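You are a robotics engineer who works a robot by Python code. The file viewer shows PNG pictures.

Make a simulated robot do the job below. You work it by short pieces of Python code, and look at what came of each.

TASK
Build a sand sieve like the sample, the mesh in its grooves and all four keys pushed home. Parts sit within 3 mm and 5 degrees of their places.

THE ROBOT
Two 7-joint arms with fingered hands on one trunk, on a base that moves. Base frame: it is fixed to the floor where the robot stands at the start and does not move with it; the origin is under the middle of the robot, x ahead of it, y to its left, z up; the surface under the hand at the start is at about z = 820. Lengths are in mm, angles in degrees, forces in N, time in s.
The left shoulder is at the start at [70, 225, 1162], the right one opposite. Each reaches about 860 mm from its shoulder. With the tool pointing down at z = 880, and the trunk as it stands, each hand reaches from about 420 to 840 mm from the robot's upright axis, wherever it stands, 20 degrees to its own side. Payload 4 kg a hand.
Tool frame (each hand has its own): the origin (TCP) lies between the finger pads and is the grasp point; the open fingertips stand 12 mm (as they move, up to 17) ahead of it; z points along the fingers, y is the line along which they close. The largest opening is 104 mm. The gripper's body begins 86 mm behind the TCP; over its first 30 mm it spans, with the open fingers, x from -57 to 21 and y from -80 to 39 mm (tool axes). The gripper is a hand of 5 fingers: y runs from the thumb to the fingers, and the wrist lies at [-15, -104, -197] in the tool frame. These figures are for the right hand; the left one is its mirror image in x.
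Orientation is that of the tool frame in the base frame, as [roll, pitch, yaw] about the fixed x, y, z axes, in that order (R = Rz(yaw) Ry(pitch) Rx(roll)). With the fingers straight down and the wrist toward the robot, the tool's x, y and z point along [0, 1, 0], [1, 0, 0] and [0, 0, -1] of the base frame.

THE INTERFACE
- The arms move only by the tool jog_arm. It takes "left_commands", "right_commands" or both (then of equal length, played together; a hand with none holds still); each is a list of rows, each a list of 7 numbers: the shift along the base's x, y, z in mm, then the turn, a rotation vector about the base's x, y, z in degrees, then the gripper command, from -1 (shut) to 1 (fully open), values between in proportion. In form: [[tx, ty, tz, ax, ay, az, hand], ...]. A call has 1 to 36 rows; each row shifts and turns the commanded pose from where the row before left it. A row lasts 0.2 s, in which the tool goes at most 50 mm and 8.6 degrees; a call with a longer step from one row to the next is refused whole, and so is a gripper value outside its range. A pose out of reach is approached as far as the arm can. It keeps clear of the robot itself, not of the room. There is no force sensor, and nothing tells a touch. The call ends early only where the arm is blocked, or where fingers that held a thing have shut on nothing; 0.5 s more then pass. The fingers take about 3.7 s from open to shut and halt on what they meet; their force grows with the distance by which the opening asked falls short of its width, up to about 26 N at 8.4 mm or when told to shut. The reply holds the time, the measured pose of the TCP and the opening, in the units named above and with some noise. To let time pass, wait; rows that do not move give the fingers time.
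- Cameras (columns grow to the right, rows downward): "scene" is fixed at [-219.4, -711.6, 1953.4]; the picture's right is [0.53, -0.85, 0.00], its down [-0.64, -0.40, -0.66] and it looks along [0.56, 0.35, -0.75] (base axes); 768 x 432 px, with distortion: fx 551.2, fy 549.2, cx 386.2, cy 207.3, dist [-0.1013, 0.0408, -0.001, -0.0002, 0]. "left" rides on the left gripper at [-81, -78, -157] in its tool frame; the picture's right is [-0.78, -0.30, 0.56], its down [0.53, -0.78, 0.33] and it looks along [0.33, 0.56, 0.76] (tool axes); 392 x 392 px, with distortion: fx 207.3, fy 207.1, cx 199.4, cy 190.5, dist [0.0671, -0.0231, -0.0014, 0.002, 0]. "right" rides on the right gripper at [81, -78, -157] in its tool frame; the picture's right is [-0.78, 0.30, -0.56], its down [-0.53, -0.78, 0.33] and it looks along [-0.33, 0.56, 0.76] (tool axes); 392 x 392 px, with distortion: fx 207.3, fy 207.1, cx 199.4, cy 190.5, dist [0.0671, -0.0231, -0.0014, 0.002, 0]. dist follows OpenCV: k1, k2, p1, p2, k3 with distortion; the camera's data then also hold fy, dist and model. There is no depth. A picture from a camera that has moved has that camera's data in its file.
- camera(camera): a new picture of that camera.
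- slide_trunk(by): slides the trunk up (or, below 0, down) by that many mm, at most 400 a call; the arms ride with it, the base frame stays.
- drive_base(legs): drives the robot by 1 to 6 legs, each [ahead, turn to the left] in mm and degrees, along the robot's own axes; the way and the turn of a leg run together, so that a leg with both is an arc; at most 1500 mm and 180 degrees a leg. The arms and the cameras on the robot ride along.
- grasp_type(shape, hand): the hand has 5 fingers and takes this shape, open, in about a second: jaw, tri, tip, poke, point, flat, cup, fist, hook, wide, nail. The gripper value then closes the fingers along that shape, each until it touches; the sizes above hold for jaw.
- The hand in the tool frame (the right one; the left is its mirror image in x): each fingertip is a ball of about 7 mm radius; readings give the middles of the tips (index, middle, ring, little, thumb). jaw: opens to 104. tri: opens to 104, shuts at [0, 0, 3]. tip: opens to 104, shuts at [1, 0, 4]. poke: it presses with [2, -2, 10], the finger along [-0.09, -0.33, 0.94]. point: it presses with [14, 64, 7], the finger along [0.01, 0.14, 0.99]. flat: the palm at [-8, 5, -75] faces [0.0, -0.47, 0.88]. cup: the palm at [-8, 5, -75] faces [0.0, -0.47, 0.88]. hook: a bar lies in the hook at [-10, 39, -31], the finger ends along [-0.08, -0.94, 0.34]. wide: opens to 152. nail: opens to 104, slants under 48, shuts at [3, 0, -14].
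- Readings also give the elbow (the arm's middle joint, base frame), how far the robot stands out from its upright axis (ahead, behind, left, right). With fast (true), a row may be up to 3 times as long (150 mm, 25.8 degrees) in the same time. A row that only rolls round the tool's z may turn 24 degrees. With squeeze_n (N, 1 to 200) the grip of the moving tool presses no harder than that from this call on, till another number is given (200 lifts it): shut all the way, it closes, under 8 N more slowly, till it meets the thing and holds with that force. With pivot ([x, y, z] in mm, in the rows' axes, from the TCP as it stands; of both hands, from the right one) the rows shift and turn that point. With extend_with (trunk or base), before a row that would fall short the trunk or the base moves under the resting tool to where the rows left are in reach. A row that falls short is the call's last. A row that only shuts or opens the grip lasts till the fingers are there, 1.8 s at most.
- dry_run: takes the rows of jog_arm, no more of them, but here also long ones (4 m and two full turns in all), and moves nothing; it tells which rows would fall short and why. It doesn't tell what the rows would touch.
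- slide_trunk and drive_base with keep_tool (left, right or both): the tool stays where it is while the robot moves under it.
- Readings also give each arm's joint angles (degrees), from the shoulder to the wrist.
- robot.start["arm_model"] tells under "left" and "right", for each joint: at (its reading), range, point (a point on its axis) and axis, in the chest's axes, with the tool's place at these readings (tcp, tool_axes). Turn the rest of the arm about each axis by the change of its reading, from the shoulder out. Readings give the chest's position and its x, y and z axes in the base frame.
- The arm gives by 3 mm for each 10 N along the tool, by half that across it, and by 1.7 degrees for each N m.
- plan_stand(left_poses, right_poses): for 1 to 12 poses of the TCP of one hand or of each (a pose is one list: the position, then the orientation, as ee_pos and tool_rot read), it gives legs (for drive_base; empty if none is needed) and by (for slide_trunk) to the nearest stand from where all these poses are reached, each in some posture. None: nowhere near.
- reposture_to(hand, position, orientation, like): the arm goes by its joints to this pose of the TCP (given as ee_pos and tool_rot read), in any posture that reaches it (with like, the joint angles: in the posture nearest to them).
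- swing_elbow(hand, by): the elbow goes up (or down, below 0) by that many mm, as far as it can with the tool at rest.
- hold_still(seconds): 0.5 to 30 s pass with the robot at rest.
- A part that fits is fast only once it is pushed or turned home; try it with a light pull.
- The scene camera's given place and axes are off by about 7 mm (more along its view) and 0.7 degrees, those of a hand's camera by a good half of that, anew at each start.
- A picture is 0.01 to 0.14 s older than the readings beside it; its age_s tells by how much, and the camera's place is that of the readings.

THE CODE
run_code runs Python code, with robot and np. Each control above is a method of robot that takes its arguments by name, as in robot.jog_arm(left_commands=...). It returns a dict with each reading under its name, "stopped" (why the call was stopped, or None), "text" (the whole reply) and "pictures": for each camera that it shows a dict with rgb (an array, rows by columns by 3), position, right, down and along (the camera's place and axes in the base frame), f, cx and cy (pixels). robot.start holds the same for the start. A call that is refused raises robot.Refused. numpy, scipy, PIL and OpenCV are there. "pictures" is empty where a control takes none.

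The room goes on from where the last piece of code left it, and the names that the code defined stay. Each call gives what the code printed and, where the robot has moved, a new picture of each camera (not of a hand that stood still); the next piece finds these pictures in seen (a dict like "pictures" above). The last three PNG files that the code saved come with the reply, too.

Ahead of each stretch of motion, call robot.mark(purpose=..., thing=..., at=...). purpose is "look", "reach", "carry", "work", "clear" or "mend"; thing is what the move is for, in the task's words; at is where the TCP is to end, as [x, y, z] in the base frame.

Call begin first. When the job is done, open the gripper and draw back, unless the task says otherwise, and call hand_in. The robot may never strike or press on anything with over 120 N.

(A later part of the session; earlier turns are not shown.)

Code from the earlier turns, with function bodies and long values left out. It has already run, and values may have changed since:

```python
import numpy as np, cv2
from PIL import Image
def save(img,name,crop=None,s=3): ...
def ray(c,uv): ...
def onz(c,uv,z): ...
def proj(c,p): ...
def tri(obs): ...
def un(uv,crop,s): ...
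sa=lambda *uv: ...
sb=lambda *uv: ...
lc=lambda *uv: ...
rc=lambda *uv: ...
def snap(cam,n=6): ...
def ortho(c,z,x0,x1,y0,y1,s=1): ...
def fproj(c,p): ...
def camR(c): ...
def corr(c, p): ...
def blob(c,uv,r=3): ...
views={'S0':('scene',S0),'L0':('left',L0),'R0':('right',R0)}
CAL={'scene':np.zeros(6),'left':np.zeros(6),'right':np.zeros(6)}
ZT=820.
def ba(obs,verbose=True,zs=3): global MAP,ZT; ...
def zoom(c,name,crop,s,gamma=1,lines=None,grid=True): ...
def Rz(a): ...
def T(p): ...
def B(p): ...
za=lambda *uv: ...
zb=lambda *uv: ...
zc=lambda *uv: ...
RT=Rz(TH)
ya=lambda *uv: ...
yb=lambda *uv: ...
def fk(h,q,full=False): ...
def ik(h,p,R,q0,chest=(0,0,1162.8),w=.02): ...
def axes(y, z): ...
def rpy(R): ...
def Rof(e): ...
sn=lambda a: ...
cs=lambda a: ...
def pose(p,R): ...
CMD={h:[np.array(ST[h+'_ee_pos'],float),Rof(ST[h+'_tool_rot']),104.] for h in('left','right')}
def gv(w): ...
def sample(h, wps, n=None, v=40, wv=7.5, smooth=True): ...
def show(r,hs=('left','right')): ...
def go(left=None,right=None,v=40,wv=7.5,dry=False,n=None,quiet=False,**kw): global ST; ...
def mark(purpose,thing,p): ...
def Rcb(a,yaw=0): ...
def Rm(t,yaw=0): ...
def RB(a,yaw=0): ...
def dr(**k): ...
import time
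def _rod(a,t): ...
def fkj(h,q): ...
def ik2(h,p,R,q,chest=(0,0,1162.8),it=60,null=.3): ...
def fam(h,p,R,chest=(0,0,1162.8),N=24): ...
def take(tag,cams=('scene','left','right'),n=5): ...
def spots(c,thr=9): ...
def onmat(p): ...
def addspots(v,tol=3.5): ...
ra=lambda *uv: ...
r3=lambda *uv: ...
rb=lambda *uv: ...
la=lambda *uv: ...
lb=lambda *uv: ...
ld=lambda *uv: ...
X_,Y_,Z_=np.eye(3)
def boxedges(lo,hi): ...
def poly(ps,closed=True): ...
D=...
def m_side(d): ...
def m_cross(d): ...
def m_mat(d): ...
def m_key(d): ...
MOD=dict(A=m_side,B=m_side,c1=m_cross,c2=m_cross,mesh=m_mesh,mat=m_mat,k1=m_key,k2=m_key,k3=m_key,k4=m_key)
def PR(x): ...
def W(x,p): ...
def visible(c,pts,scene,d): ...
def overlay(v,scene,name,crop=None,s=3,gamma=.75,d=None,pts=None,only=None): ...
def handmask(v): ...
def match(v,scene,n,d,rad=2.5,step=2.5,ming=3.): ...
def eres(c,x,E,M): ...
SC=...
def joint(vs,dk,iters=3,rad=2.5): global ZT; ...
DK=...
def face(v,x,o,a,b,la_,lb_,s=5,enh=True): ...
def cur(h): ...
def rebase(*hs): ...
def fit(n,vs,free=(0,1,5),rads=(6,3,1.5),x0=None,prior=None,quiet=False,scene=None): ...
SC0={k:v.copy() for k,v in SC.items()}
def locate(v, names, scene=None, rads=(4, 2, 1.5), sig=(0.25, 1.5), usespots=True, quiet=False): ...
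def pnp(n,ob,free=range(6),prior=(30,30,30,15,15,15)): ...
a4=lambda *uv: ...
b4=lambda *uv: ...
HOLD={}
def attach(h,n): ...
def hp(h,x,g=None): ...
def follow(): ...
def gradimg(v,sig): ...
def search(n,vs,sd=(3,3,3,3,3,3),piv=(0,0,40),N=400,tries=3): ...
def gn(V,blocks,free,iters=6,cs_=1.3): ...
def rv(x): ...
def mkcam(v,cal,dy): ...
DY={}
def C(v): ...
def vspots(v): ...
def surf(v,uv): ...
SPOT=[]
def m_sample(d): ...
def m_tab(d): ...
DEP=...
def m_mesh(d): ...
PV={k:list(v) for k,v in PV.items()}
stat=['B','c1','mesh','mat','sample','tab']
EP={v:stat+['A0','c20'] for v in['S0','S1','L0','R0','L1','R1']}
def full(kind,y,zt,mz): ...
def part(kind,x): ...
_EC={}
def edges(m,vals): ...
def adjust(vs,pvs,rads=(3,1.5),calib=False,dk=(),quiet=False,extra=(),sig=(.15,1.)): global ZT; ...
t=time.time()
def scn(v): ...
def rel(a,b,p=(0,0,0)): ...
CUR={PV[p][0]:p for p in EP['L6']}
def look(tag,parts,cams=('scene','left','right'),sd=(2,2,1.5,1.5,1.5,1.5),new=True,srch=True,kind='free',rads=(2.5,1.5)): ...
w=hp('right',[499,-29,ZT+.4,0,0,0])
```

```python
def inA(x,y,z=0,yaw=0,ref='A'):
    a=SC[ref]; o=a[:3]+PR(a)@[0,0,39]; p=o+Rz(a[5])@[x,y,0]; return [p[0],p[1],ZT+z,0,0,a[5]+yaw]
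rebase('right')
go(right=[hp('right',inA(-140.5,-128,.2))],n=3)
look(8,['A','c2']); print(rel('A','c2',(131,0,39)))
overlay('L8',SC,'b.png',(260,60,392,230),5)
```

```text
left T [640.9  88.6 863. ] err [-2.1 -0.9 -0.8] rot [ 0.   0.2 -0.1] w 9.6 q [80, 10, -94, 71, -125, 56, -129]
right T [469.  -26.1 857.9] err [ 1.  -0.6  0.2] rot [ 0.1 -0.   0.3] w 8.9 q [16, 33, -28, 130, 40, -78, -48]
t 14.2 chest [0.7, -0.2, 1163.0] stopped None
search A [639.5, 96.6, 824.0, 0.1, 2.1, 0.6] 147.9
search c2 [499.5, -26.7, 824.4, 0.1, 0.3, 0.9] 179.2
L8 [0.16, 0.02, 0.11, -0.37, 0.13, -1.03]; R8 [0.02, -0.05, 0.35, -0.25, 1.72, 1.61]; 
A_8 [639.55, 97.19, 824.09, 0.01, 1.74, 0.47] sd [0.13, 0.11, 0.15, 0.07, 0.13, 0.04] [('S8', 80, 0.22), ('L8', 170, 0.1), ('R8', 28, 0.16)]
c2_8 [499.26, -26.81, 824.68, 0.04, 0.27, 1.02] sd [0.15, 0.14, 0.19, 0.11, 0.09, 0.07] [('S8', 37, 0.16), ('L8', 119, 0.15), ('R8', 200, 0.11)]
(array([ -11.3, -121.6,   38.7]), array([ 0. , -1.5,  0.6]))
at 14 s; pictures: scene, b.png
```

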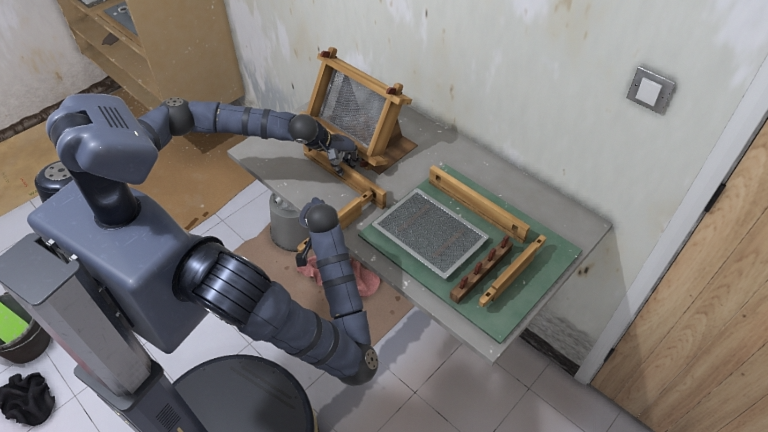

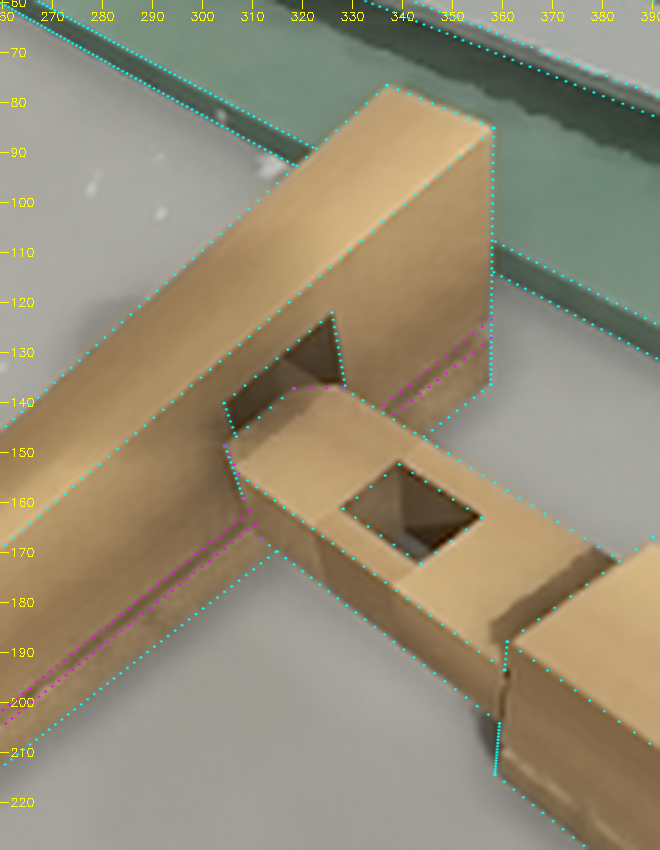

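```python
def nudge(h,d=(0,0,0),rot=(0,0,0),about=None,g=None,base=None):
    p,R=(T(CMD[h][0]),CMD[h][1]) if base is None else base[:2]; Q=rv(rot); c=p if about is None else np.array(about,float)
    return (c+Q@(p-c)+d,RT@Q@RT.T@R,g)
w1=nudge('right',(-.5,0,1),(0,-.6,0)); w2=nudge('right',(0,-2.5,0),base=w1)
go(right=[w1,w2],n=3)
look(9,['A','c2']); print(rel('A','c2',(131,0,39)))
overlay('L9',SC,'b.png',(260,60,392,230),5)
```

```text
left T [641.1  88.6 862.9] err [-1.9 -0.9 -0.9] rot [ 0.   0.2 -0.1] w 9.6 q [80, 10, -94, 71, -125, 56, -129]
right T [470.3 -28.1 858.1] err [ 2.8 -0.2 -0.6] rot [ 0.1 -0.   0.1] w 8.9 q [15, 34, -28, 130, 40, -77, -48]
t 15.1 chest [0.8, -0.3, 1163.0] stopped None
search A [639.3, 97.2, 824.0, -0.1, 2.2, 0.4] 148.0
search c2 [499.2, -29.1, 825.0, 0.1, 0.8, 0.6] 170.6
L9 [0.16, 0.03, 0.11, -0.41, 0.15, -1.06]; R9 [0.06, -0.1, 0.06, -1.57, 1.11, -0.56]; 
A_9 [639.56, 97.29, 824.09, 0.01, 1.88, 0.49] sd [0.13, 0.11, 0.15, 0.07, 0.14, 0.04] [('S9', 78, 0.2), ('L9', 172, 0.11), ('R9', 23, 0.16)]
c2_9 [499.16, -29.07, 825.2, -0.04, 0.57, 0.58] sd [0.15, 0.14, 0.18, 0.12, 0.08, 0.07] [('S9', 34, 0.12), ('L9', 116, 0.18), ('R9', 193, 0.09)]
(array([ -11.4, -124.9,   38.5]), array([-0.1, -1.3,  0.1]))
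at 15 s; pictures: scene, b.png
```

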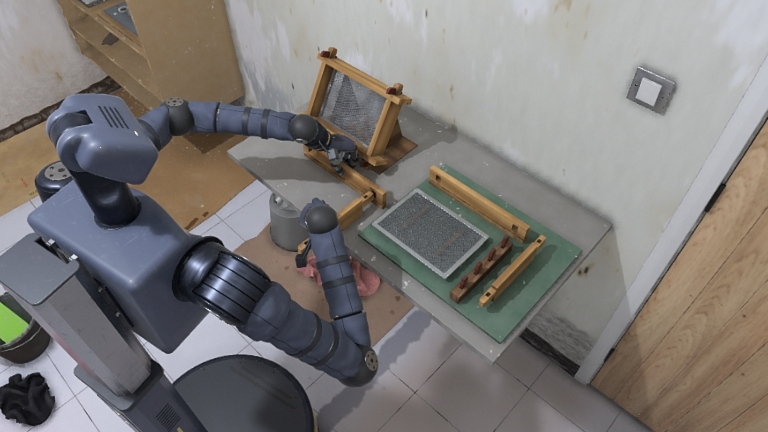

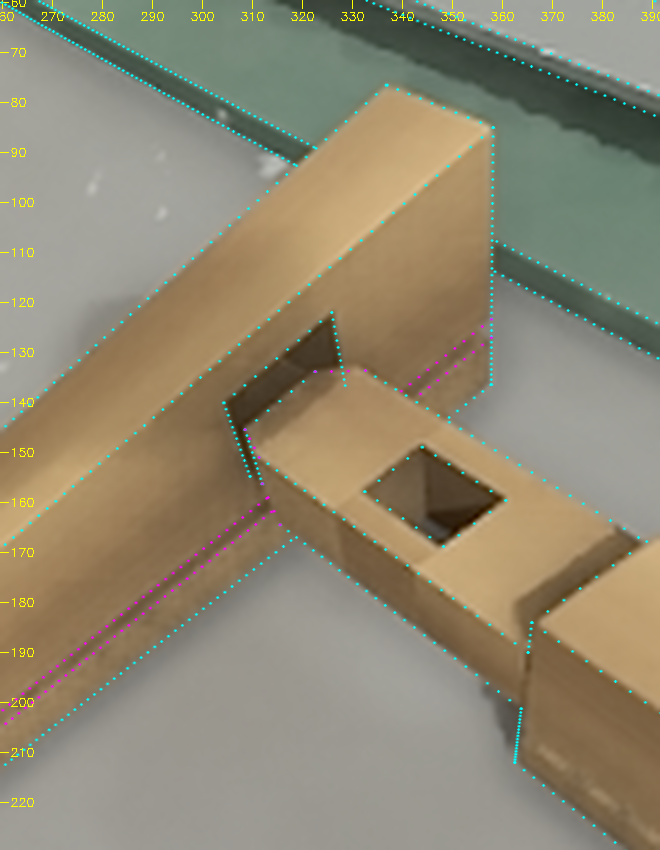

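```python
def cur(h): return T(CMD[h][0]),CMD[h][1]
attach('left','A'); attach('right','c2')
w1=nudge('right',(2,-2.7,.3)); w2=nudge('right',(16,0,0),base=w1)
mark('work','right cross bar into the long side',w2[0]+[31,0,0])
go(right=[w1,w2],n=5)
look(10,['A','c2']); print(rel('A','c2',(131,0,39)))
overlay('L10',SC,'b.png',(260,60,392,230),5)
```

```text
left T [641.   88.6 862.9] err [-2.  -0.9 -0.9] rot [ 0.   0.2 -0.1] w 9.7 q [80, 10, -94, 71, -125, 56, -129]
right T [488.5 -31.  859.6] err [ 2.9 -0.4  0.6] rot [ 0.1 -0.  -0. ] w 9.7 q [17, 34, -28, 128, 42, -77, -50]
t 16.6 chest [0.8, -0.3, 1163.0] stopped None
search A [639.8, 97.6, 823.8, 0.2, 1.7, 3.0] 140.4
search c2 [517.2, -32.9, 824.9, -0.4, 0.4, 1.1] 169.6
L10 [0.16, 0.03, 0.1, -0.43, 0.08, -1.03]; R10 [0.09, -0.06, 0.14, -0.51, 2.2, 0.28]; 
A_10 [639.44, 97.94, 824.11, -0.02, 1.82, 2.8] sd [0.14, 0.13, 0.15, 0.07, 0.14, 0.05] [('S10', 70, 0.15), ('L10', 171, 0.13), ('R10', 25, 0.13)]
c2_10 [516.57, -32.99, 825.43, -0.45, 0.51, 1.22] sd [0.16, 0.13, 0.16, 0.11, 0.07, 0.06] [('S10', 30, 0.06), ('L10', 104, 0.17), ('R10', 199, 0.12)]
(array([   0.9, -128.1,   39.1]), array([-0.4, -1.3, -1.6]))
at 17 s; pictures: scene, right, b.png
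```

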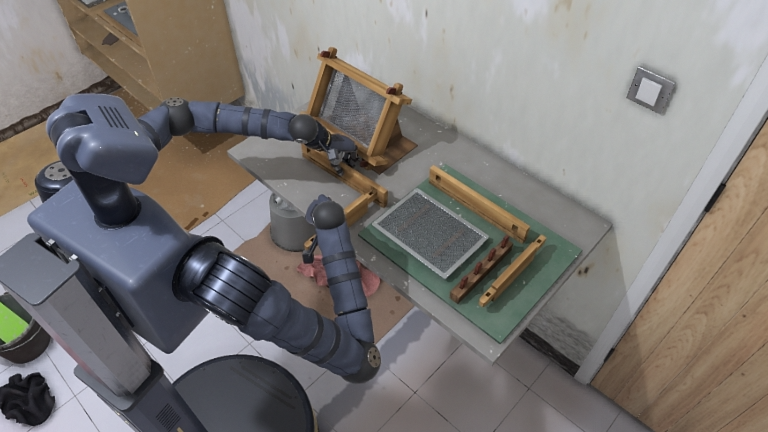

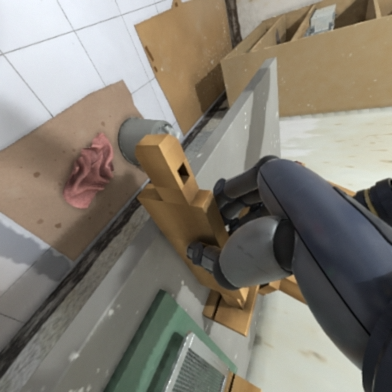

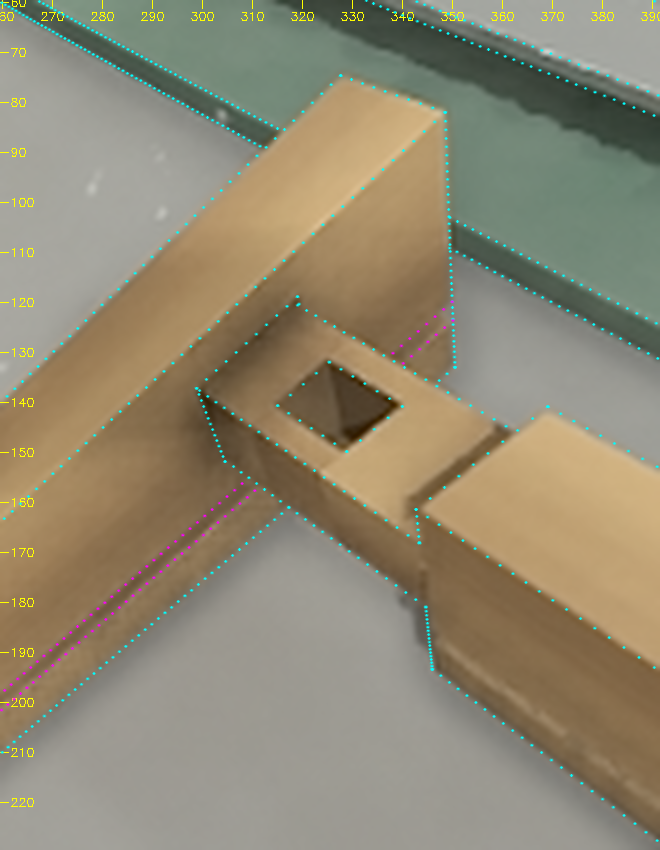

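```python
go(left=[nudge('left',rot=(0,0,-2))],right=[nudge('right',(18,.3,-.3))],n=5)
look(11,['A','c2']); print(rel('A','c2',(131,0,39)))
overlay('L11',SC,'b.png',(260,60,392,230),5)
```

```text
left T [642.6  88.  863.6] err [-0.3 -1.5 -0.2] rot [-0.1  0.   0.1] w 9.6 q [81, 10, -94, 71, -124, 55, -131]
right T [504.  -29.9 859.2] err [0.4 0.4 0.5] rot [ 0.1  0.1 -0.1] w 9.6 q [19, 33, -27, 124, 43, -76, -52]
t 18.0 chest [0.8, -0.4, 1162.8] stopped None
search A [640.2, 95.7, 823.4, 0.1, 2.1, -2.1] 127.4
search c2 [534.5, -33.2, 823.9, 0.5, 0.4, 0.5] 140.5
L11 [0.1, 0.04, 0.06, -0.21, 0.17, -0.41]; R11 [0.03, -0.1, 0.11, -0.61, 0.64, 0.01]; 
A_11 [640.17, 95.73, 823.81, -0.01, 1.94, -2.13] sd [0.13, 0.09, 0.16, 0.07, 0.14, 0.04] [('S11', 68, 0.15), ('L11', 152, 0.12), ('R11', 49, 0.15)]
c2_11 [533.68, -33.71, 824.85, 0.02, 0.41, 0.77] sd [0.18, 0.13, 0.16, 0.11, 0.07, 0.07] [('S11', 24, 0.08), ('L11', 62, 0.28), ('R11', 192, 0.11)]
(array([  28.2, -126.7,   40. ]), array([-0.1, -1.5,  2.9]))
at 18 s; pictures: scene, right, b.png
```

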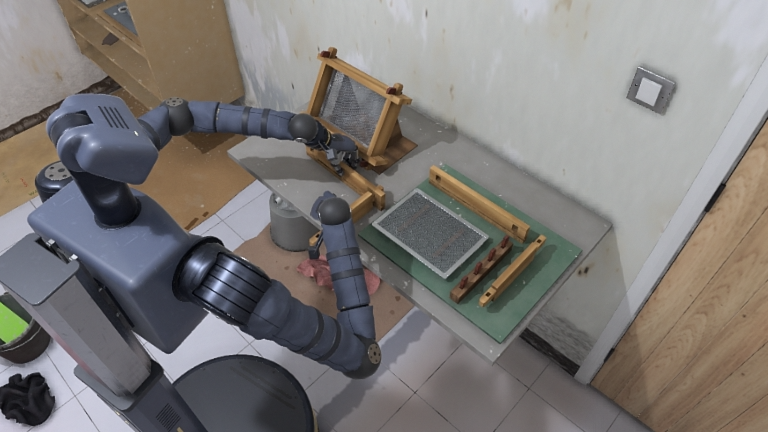

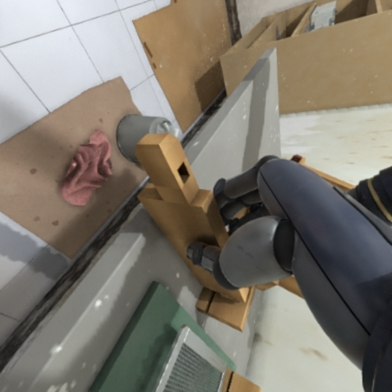

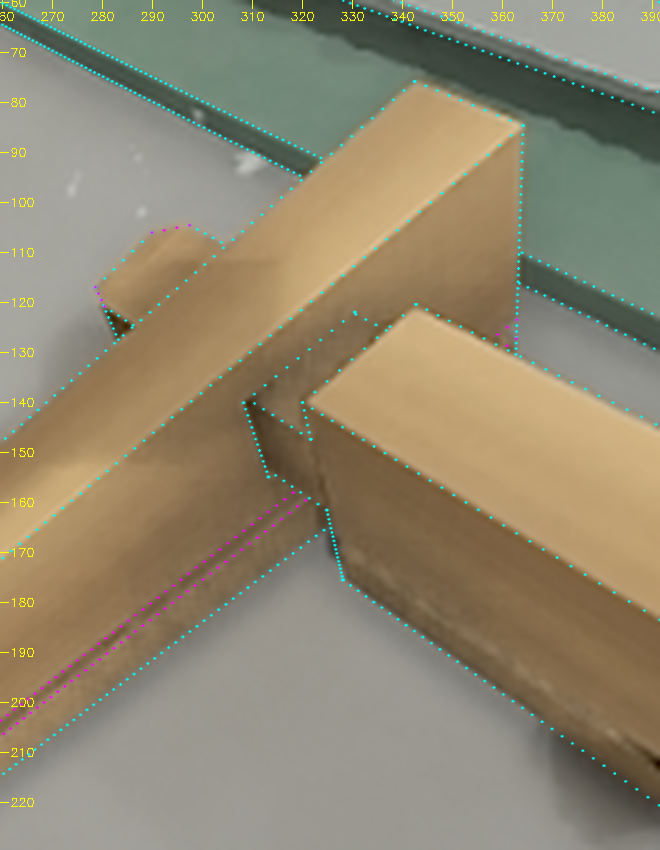

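```python
go(right=[nudge('right',(17,.6,-.4))],n=5)
look(12,['A','c2']); print(rel('A','c2',(131,0,39)))
overlay('L12',SC,'b.png',(240,60,392,230),5); zoom(C('L12'),'a.png',(240,60,392,230),6,.75)
Image.fromarray(face('L12',SC['c2'],(10,8.1,-8),X_,Z_,80,75,10,False)).save('c.png')
```

```text
left T [643.   87.9 863.7] err [-0.  -1.6 -0.1] rot [-0.1 -0.1  0.2] w 9.5 q [81, 10, -94, 71, -124, 55, -131]
right T [520.2 -30.7 858.5] err [-0.3 -1.   0.2] rot [ 0.1  0.2 -0.2] w 8.0 q [21, 33, -27, 121, 44, -76, -53]
t 19.5 chest [0.7, -0.3, 1162.8] stopped None
search A [641.5, 94.3, 823.4, 0.3, 0.7, 1.6] 134.7
search c2 [552.4, -35.2, 824.3, -1.1, 0.9, 0.2] 149.7
L12 [0.04, -0.13, -0.05, 0.38, -0.42, 0.45]; R12 [0.05, 0.07, 0.13, -0.55, 2.38, -0.36]; 
A_12 [641.1, 94.46, 823.95, 0.06, 0.92, 1.46] sd [0.14, 0.12, 0.14, 0.06, 0.14, 0.04] [('S12', 77, 0.15), ('L12', 150, 0.12), ('R12', 41, 0.13)]
c2_12 [551.64, -34.73, 825.11, -0.93, 0.77, 0.26] sd [0.19, 0.12, 0.17, 0.11, 0.07, 0.06] [('S12', 22, 0.11), ('L12', 69, 0.23), ('R12', 191, 0.11)]
(array([  38.1, -128.9,   39.1]), array([-1. , -0.2, -1.2]))
at 19 s; pictures: scene, right, b.png, a.png, c.png
```

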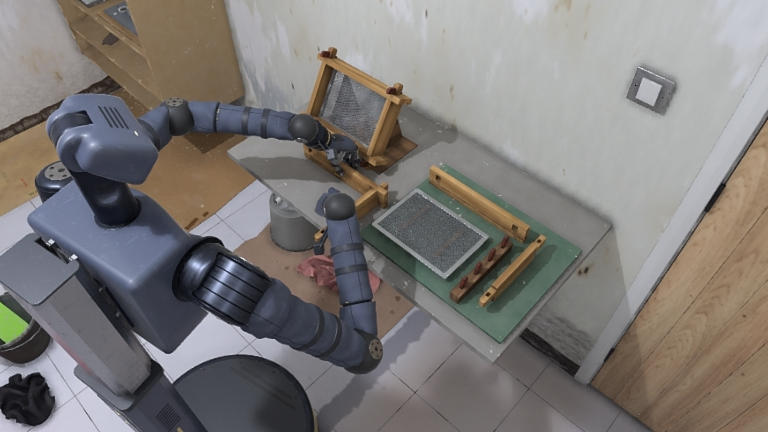

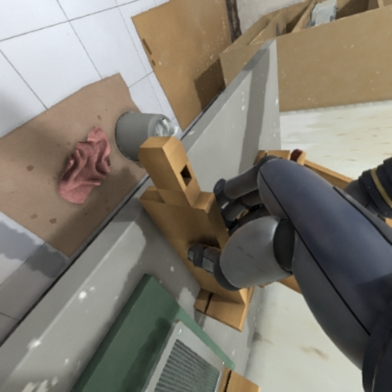

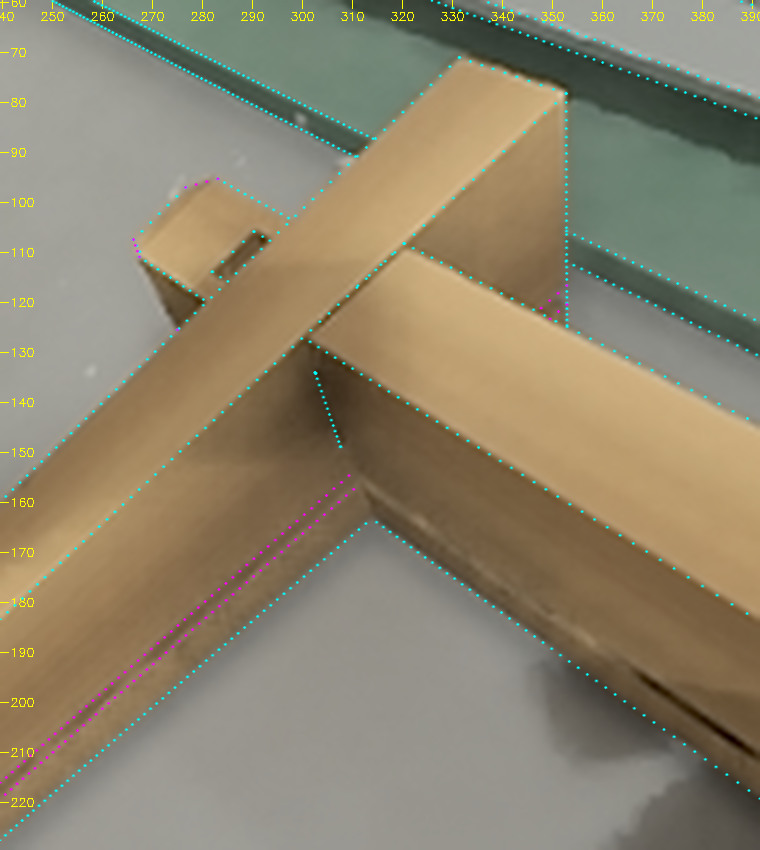

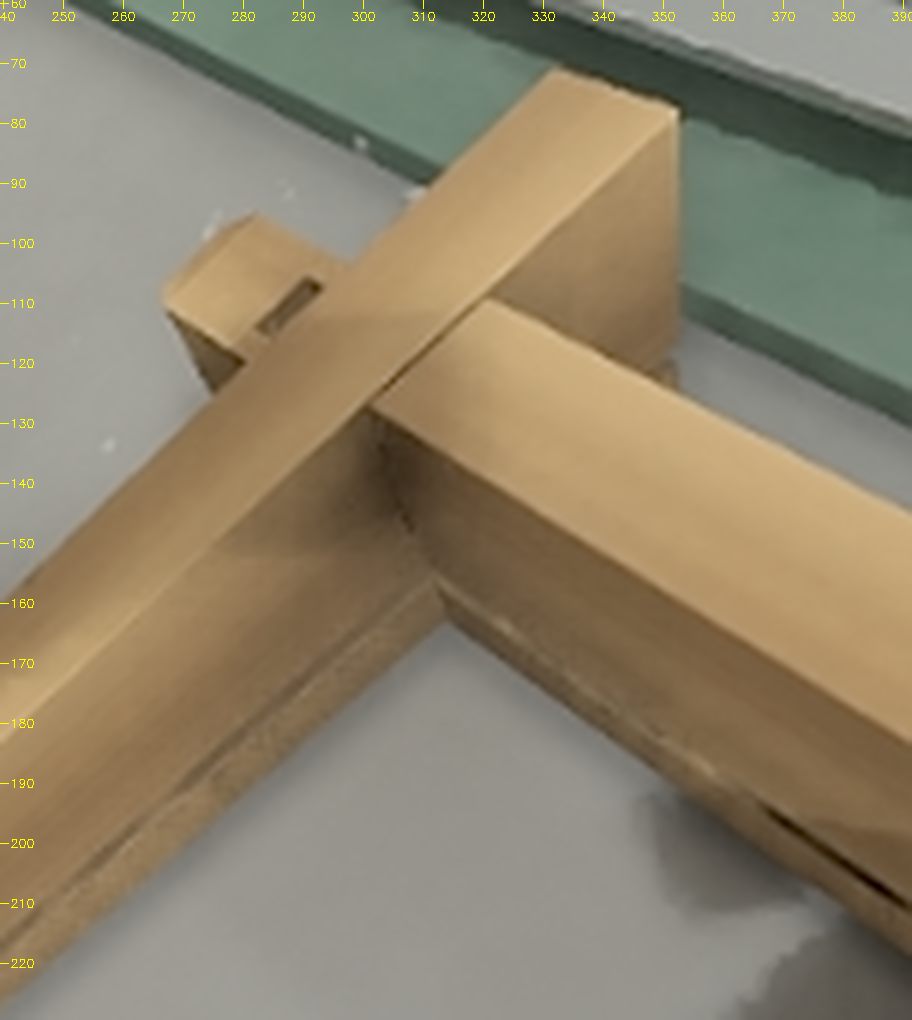

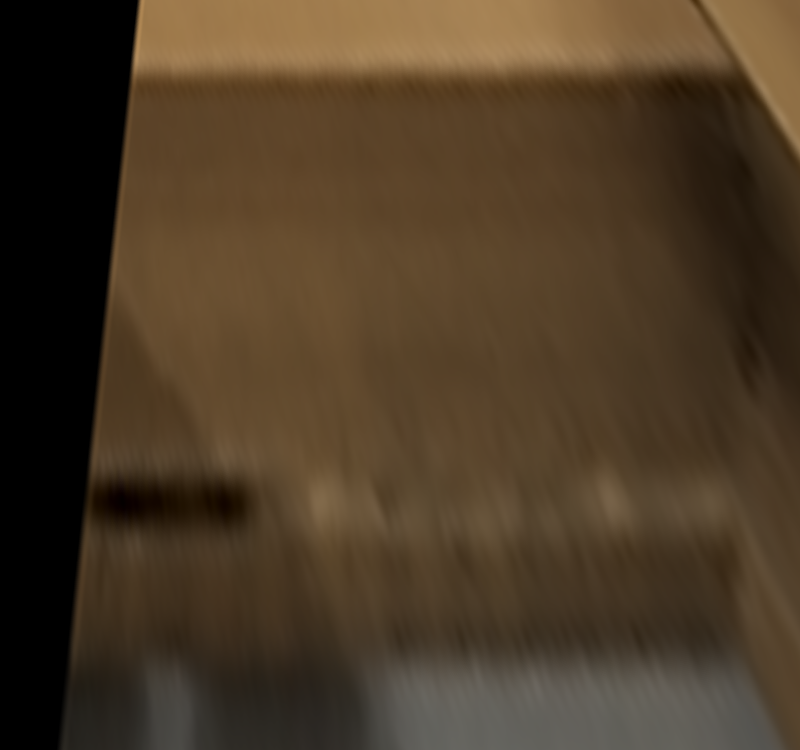

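```python
x0=np.array([0,0,0,0,0,0.])
for n,o in dict(k1=[('S0',za(256,628)),('R0',zc(395,712)),('R1',r3(537,325))],k2=[('S0',za(397,488)),('R0',zc(534,497)),('R1',ra(1027,215))],k3=[('S0',za(536,350)),('R0',zc(655,318)),('R1',ra(1142,447))]).items():
    p,e=tri([(C(v),uv) for v,uv in o]); print(n,T(p),e)
Image.fromarray(np.vstack([(255*(face(v,x0,(540,-395,850),X_,Z_,165,55,7,False)/255)**.6).astype(np.uint8) for v in('R1','R3','R4')])).save('a.png')
zoom(C('R4'),'b.png',(180,40,270,140),11,.6)
Image.fromarray(np.vstack([(255*(face(v,SC['sample'],(-140,-133,10),X_,Z_,280,90,4,False)/255)**.6).astype(np.uint8) for v in('R1','R3','R4')])).save('c.png')
```

```text
k1 [ 567.2 -389.7  898.7] [1.9, 1.3, 1.8]
k2 [ 621.7 -389.5  897.9] [1.9, 0.8, 1.4]
k3 [ 676.5 -390.1  897.6] [2.0, 0.8, 1.3]
at 19 s; pictures: a.png, b.png, c.png
```

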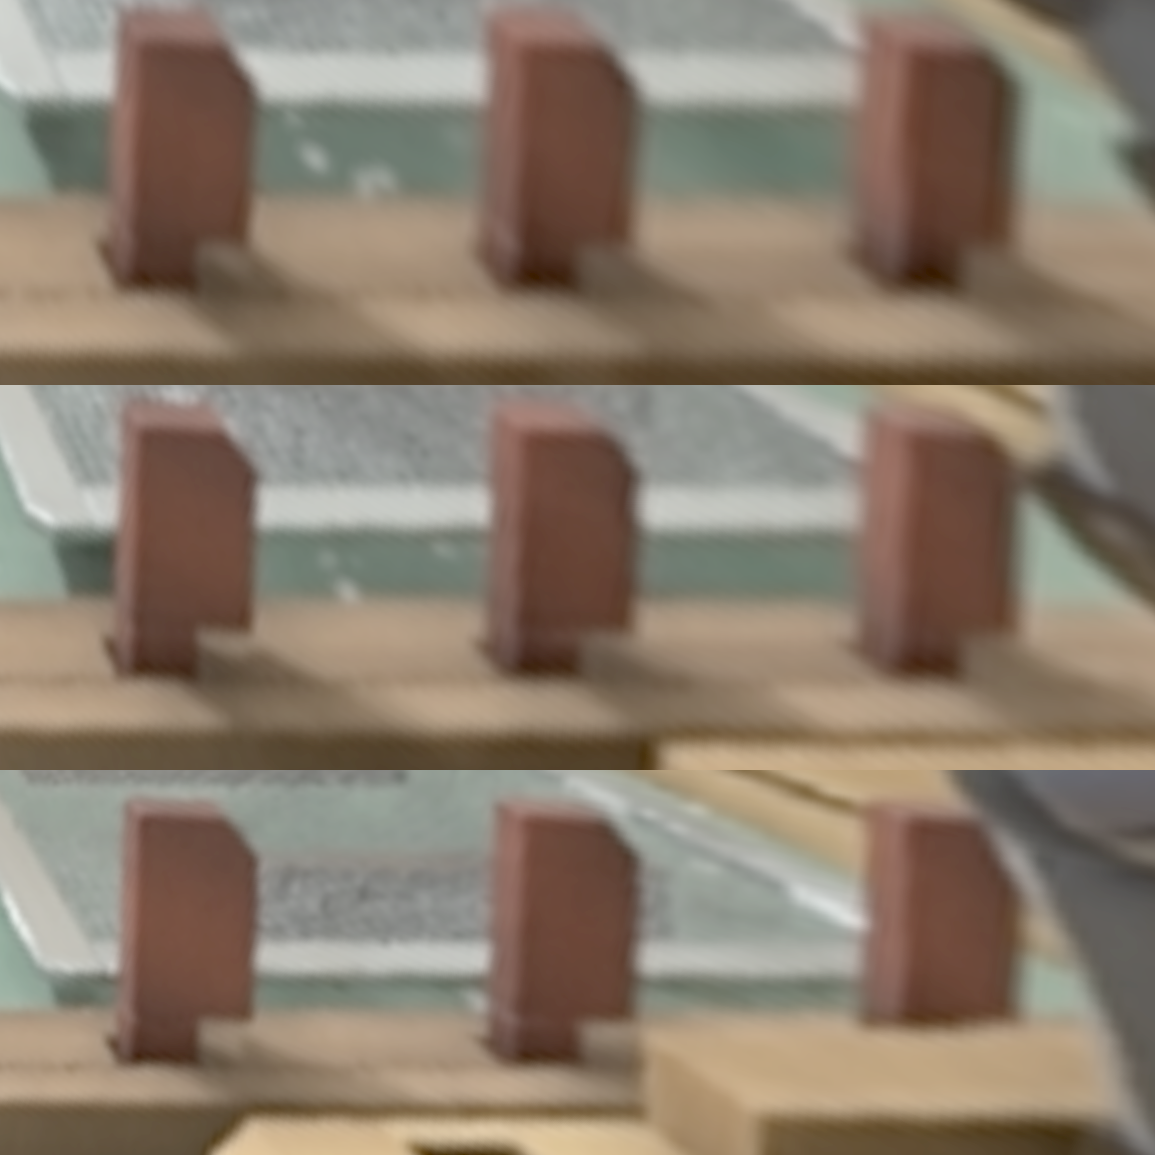

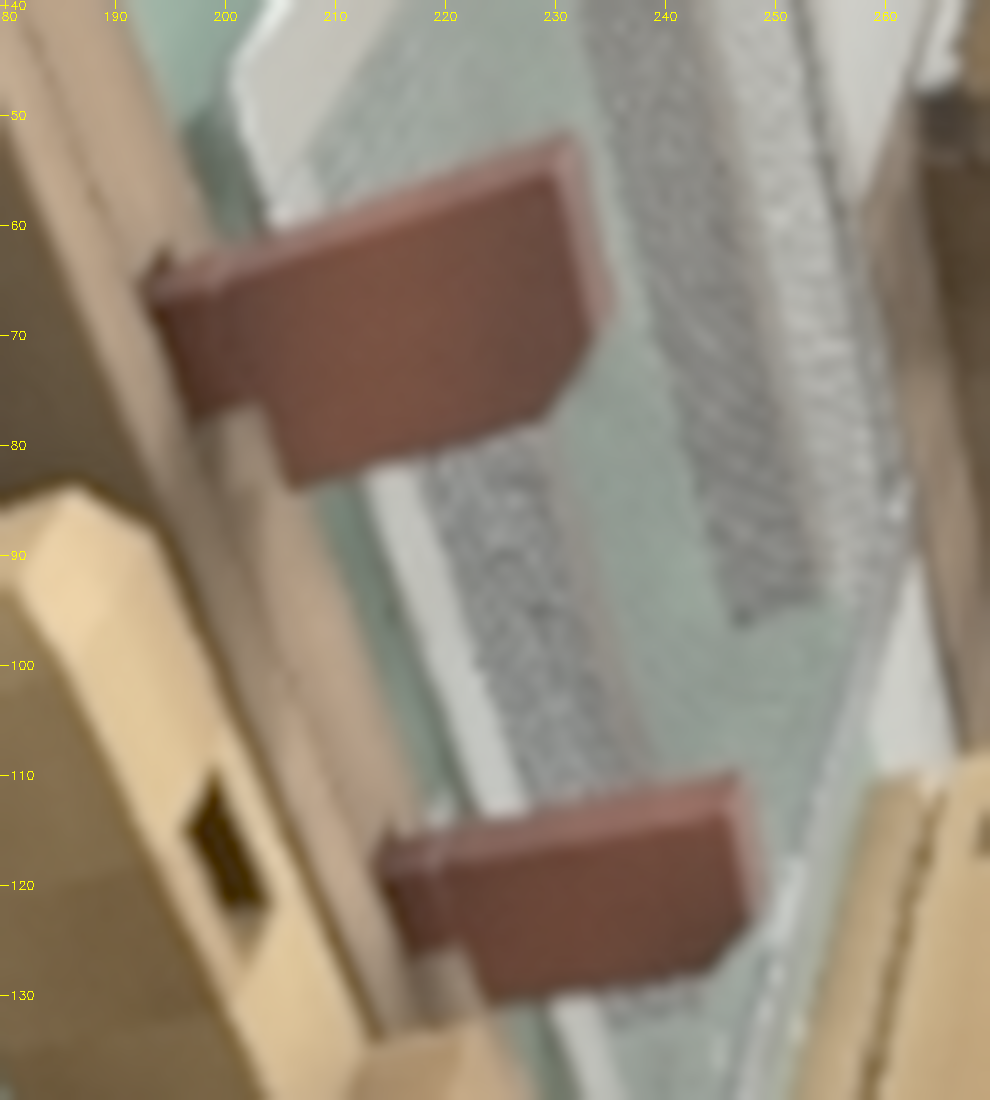

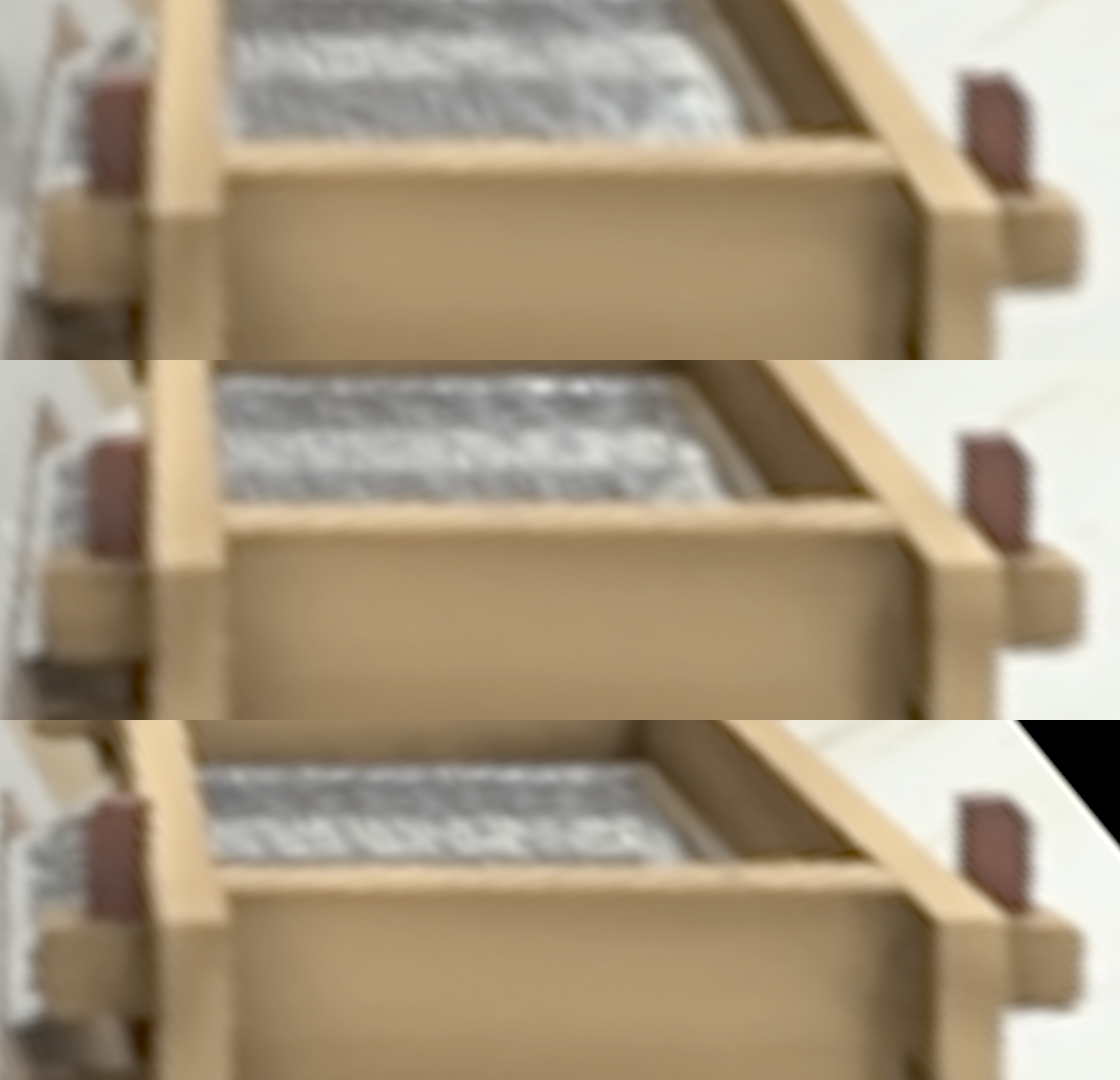

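```python
D.update(kw=17.,kt=7.5,kh=30.,kc=6.,ks=10.,kl=28.)
def m_key(d):
    w,t,h,c,s,l=d['kw'],d['kt']/2,d['kh'],d['kc'],d['ks'],d['kl']; pr=[(0,-l),(0,h),(w-c,h),(w,h-c),(w,0),(s,0),(s,-l)]; E=[]
    for y in(-t,t): E+=poly([(x,y,z) for x,z in pr],False)
    for x,z in pr[1:5]: E+=poly([(x,-t,z),(x,t,z)],False)
    return E,[((0,-t,0),(w,t,h-c)),((0,-t,0),(w-c,t,h)),((0,-t,0),(w-c/2,t,h-c/2)),((0,-t,-l),(s,t,0))],poly([(0,-t,-l),(s,-t,-l),(s,t,-l),(0,t,-l)])
def m_blk(d):
    lo,hi=(-d['bl']/2,-d['bw']/2,0),(d['bl']/2,d['bw']/2,d['bh']); return boxedges(lo,hi),[(lo,hi)],[]
D.update(bl=214.,bw=26.,bh=31.); MOD.update(k1=m_key,k2=m_key,k3=m_key,k4=m_key,blk=m_blk); DEP[m_key]=['kw','kt','kh','kc','ks','kl']; DEP[m_blk]=['bl','bw','bh']
for i in range(4): PV['k%d'%(i+1)]=['k%d'%(i+1),'free',np.array([558.5+55*i,-390.3,869.3,0,1.3,-.35])]
PV['blk']=['blk','mat',np.array([641,-390.5,ZT+8.3,0,0,-.35])]
kv=['S0','S1','R0','R1','R3','R4','R5']
for v in kv: EP[v]=EP[v]+['k1','k2','k3','k4','blk']
ex=[(['pk%d'%i],lambda y:(y[3:]-[0,1.3,-.35])/.7,False) for i in(1,2,3,4)]+[(['pk%d'%i,'pk%d'%(i+1)],lambda a,b:(b[:3]-a[:3]-[55,-.33,0])/[1,.3,.2],False) for i in(1,2,3)]
adjust(kv,['k1','k2','k3','k4','blk'],(3,2,1.5),dk=['kw','kt','kh','kc','ks','bl','bw','bh'],extra=ex)
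for n in['k1','k2','k3','k4','blk']: SC[n]=PV[n][2].copy(); CUR[n]=n
overlay('R3',scn('R3'),'a.png',(110,40,250,190),7)
```

```text
{'kw': 17.4, 'kt': 7.3, 'kh': 29.4, 'kc': 5.3, 'ks': 9.7, 'bl': 218.6, 'bw': 26.7, 'bh': 29.4}
R0 [-0.01, 0.04, 0.15, 0.45, 0.49, -0.21]; R1 [0.07, -0.04, 0.05, 0.23, -1.19, -0.42]; R3 [0.02, -0.05, -0.07, -1.0, 0.12, 0.09]; R4 [0.09, -0.09, -0.05, 0.74, 0.15, 0.46]; R5 [0.12, -0.06, -0.04, 0.71, -0.17, 0.11]; 
k1 [559.51, -389.25, 868.8, 0.05, 1.73, -0.95] sd [0.11, 0.27, 0.27, 0.54, 0.3, 0.54] [('S0', 6, 0.25), ('S1', 6, 0.26), ('R0', 8, 0.23), ('R1', 25, 0.1), ('R3', 33, 0.11), ('R4', 44, 0.13), ('R5', 42, 0.1)]
k2 [614.78, -389.5, 868.76, 0.34, 1.79, -0.16] sd [0.18, 0.24, 0.28, 0.54, 0.44, 0.57] [('S0', 6, 0.19), ('S1', 6, 0.22), ('R0', 7, 0.13), ('R1', 23, 0.05), ('R3', 27, 0.11), ('R4', 28, 0.08), ('R5', 28, 0.04)]
k3 [670.04, -389.86, 868.72, 0.21, 1.49, -0.05] sd [0.29, 0.28, 0.33, 0.56, 0.56, 0.58] [('S0', 6, 0.07), ('S1', 6, 0.11), ('R0', 5, 0.11), ('R1', 21, 0.19), ('R3', 23, 0.12), ('R4', 21, 0.1), ('R5', 23, 0.07)]
k4 [724.78, -390.13, 868.72, -0.17, 1.22, -0.37] sd [0.89, 0.37, 0.39, 0.67, 0.69, 0.69] [('S0', 6, 0.26), ('S1', 6, 0.28)]
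blk [644.37, -389.99, 832.44, 0.0, 0.0, -0.31] sd [0.55, 0.11, 0.07] [('S0', 58, 0.07), ('S1', 59, 0.06), ('R0', 98, 0.12), ('R1', 78, 0.11), ('R3', 77, 0.15), ('R4', 55, 0.12), ('R5', 56, 0.17)]
at 19 s; pictures: a.png
```

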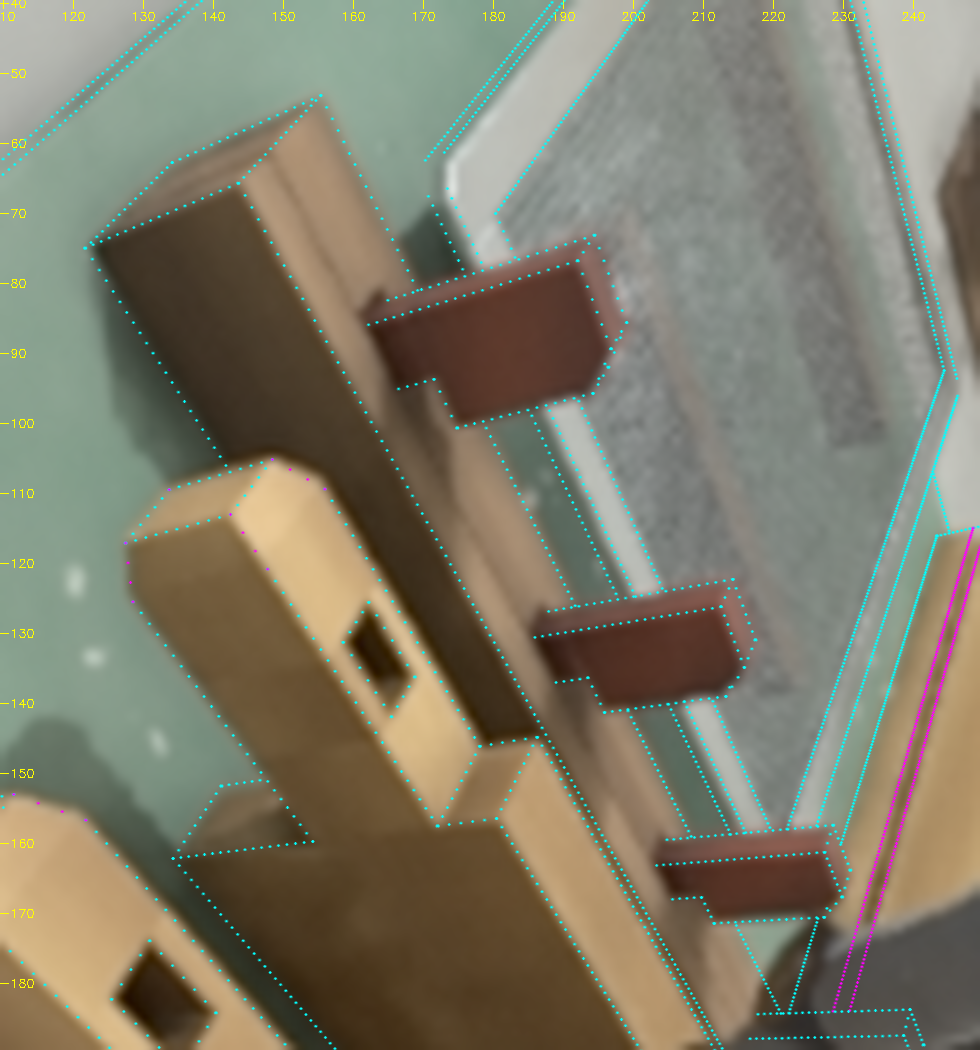

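```python
mark('clear','right cross bar',[530,-150,950])
go(right=[nudge('right',(0,0,-.8),g=32)],n=1,quiet=True); HOLD.pop('right')
go(right=[nudge('right',(-8,0,50)),([530,-150,950],Rcb(18,3),50)],v=30)
ST=robot.grasp_type(shape='tip',hand='right'); show(ST); print(ST['right_fingertips']); CMD['right'][2]=ST['right_width']
look(13,['A','c2'],sd=(1,1,.5,.7,.7,1)); print(rel('A','c2',(131,0,39)))
```

```text
left T [641.5  86.9 864.4] err [-1.4 -2.6  0.6] rot [ 0.  -0.  -0.2] w 9.3 q [80, 10, -94, 71, -124, 55, -131]
right T [ 531.2 -150.9  950.7] err [ 1.2 -0.9  0.7] rot [ 0.3 -0.3  0.3] w 48.1 q [27, 45, -6, 115, 78, -91, -53]
t 22.6 chest [0.7, -0.6, 1163.2] stopped None
left T [641.3  86.7 864.4] err [-1.7 -2.8  0.6] rot [-0.1  0.  -0.1] w 10.0 q [80, 10, -94, 71, -124, 55, -132]
right T [ 531.1 -150.4  950.5] err [ 1.1 -0.4  0.5] rot [ 0.1 -0.4  0.2] w 99.0 q [27, 45, -6, 115, 78, -91, -53]
t 23.5 chest [0.7, -0.5, 1163.2] stopped None
[[-0.8, 57.6, 2.2], [-9.7, -4.0, -42.1], [-25.4, -7.6, -50.7], [-37.4, -8.7, -58.3], [-0.3, -58.5, 2.7]]
search A [640.6, 95.3, 823.9, 0.2, 0.7, -6.9] 115.5
search c2 [547.4, -25.2, 825.0, 0.4, 0.8, -4.7] 112.9
L13 [0.25, 0.04, 0.1, -0.88, 0.24, 0.02]; R13 [0.05, 0.04, 0.06, -0.77, 1.34, -0.23]; 
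A_13 [640.77, 95.08, 823.87, -0.0, 0.51, -7.01] sd [0.13, 0.11, 0.18, 0.09, 0.14, 0.04] [('S13', 41, 0.17), ('L13', 133, 0.13), ('R13', 95, 0.15)]
c2_13 [548.22, -25.43, 823.99, 0.05, 0.34, -5.03] sd [0.33, 0.14, 0.19, 0.12, 0.12, 0.09] [('S13', 51, 0.12), ('L13', 57, 0.19), ('R13', 129, 0.14)]
(array([  53.7, -126.4,   38.8]), array([ 0. , -0.2,  2. ]))
at 24 s; pictures: scene, right
```

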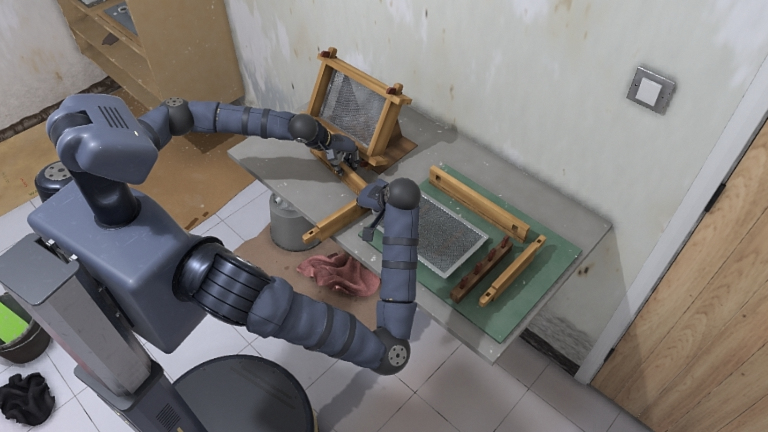

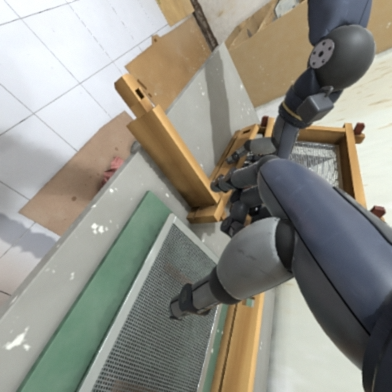

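```python
SC['c2']=np.array(inA(-93,-128,0,1)); 
look(13,['A','c2'],new=False,srch=['c2'],sd=(2,2,.5,.7,.7,1.5)); print(rel('A','c2',(131,0,39))); print(ST['left_fingertips'],views['L12'][1]['st']['left_fingertips'],views['L11'][1]['st']['left_fingertips'])
overlay('L13',SC,'a.png',(40,0,392,350),3); overlay('R13',SC,'b.png',(90,50,320,260),5)
```

```text
search c2 [530.1, -23.9, 823.5, 0.1, 0.4, -5.1] 158.0
L13 [0.25, 0.05, 0.1, -0.86, 0.24, 0.01]; R13 [0.05, 0.04, 0.06, -0.81, 1.32, -0.16]; 
A_13 [640.79, 95.08, 823.86, -0.01, 0.53, -7.02] sd [0.13, 0.11, 0.18, 0.09, 0.14, 0.04] [('S13', 41, 0.17), ('L13', 134, 0.13), ('R13', 96, 0.15)]
c2_13 [529.65, -23.71, 824.14, 0.05, 0.18, -5.04] sd [0.18, 0.14, 0.21, 0.11, 0.11, 0.09] [('S13', 60, 0.11), ('L13', 68, 0.24), ('R13', 163, 0.12)]
(array([  34.9, -127. ,   39.2]), array([ 0. , -0.4,  2. ]))
[[-8.0, 11.6, 3.7], [11.4, 10.6, 3.7], [27.7, 10.5, -0.5], [41.5, 9.3, -11.8], [0.7, -14.2, 2.9]] [[-8.0, 12.7, 3.6], [11.1, 11.6, 2.8], [27.5, 8.3, -0.7], [42.5, 8.3, -12.8], [-2.2, -12.8, 1.6]] [[-8.4, 11.5, 4.7], [11.1, 11.6, 2.8], [27.5, 9.1, -1.1], [42.5, 8.3, -12.8], [-0.1, -12.5, 2.1]]
at 24 s; pictures: a.png, b.png
```

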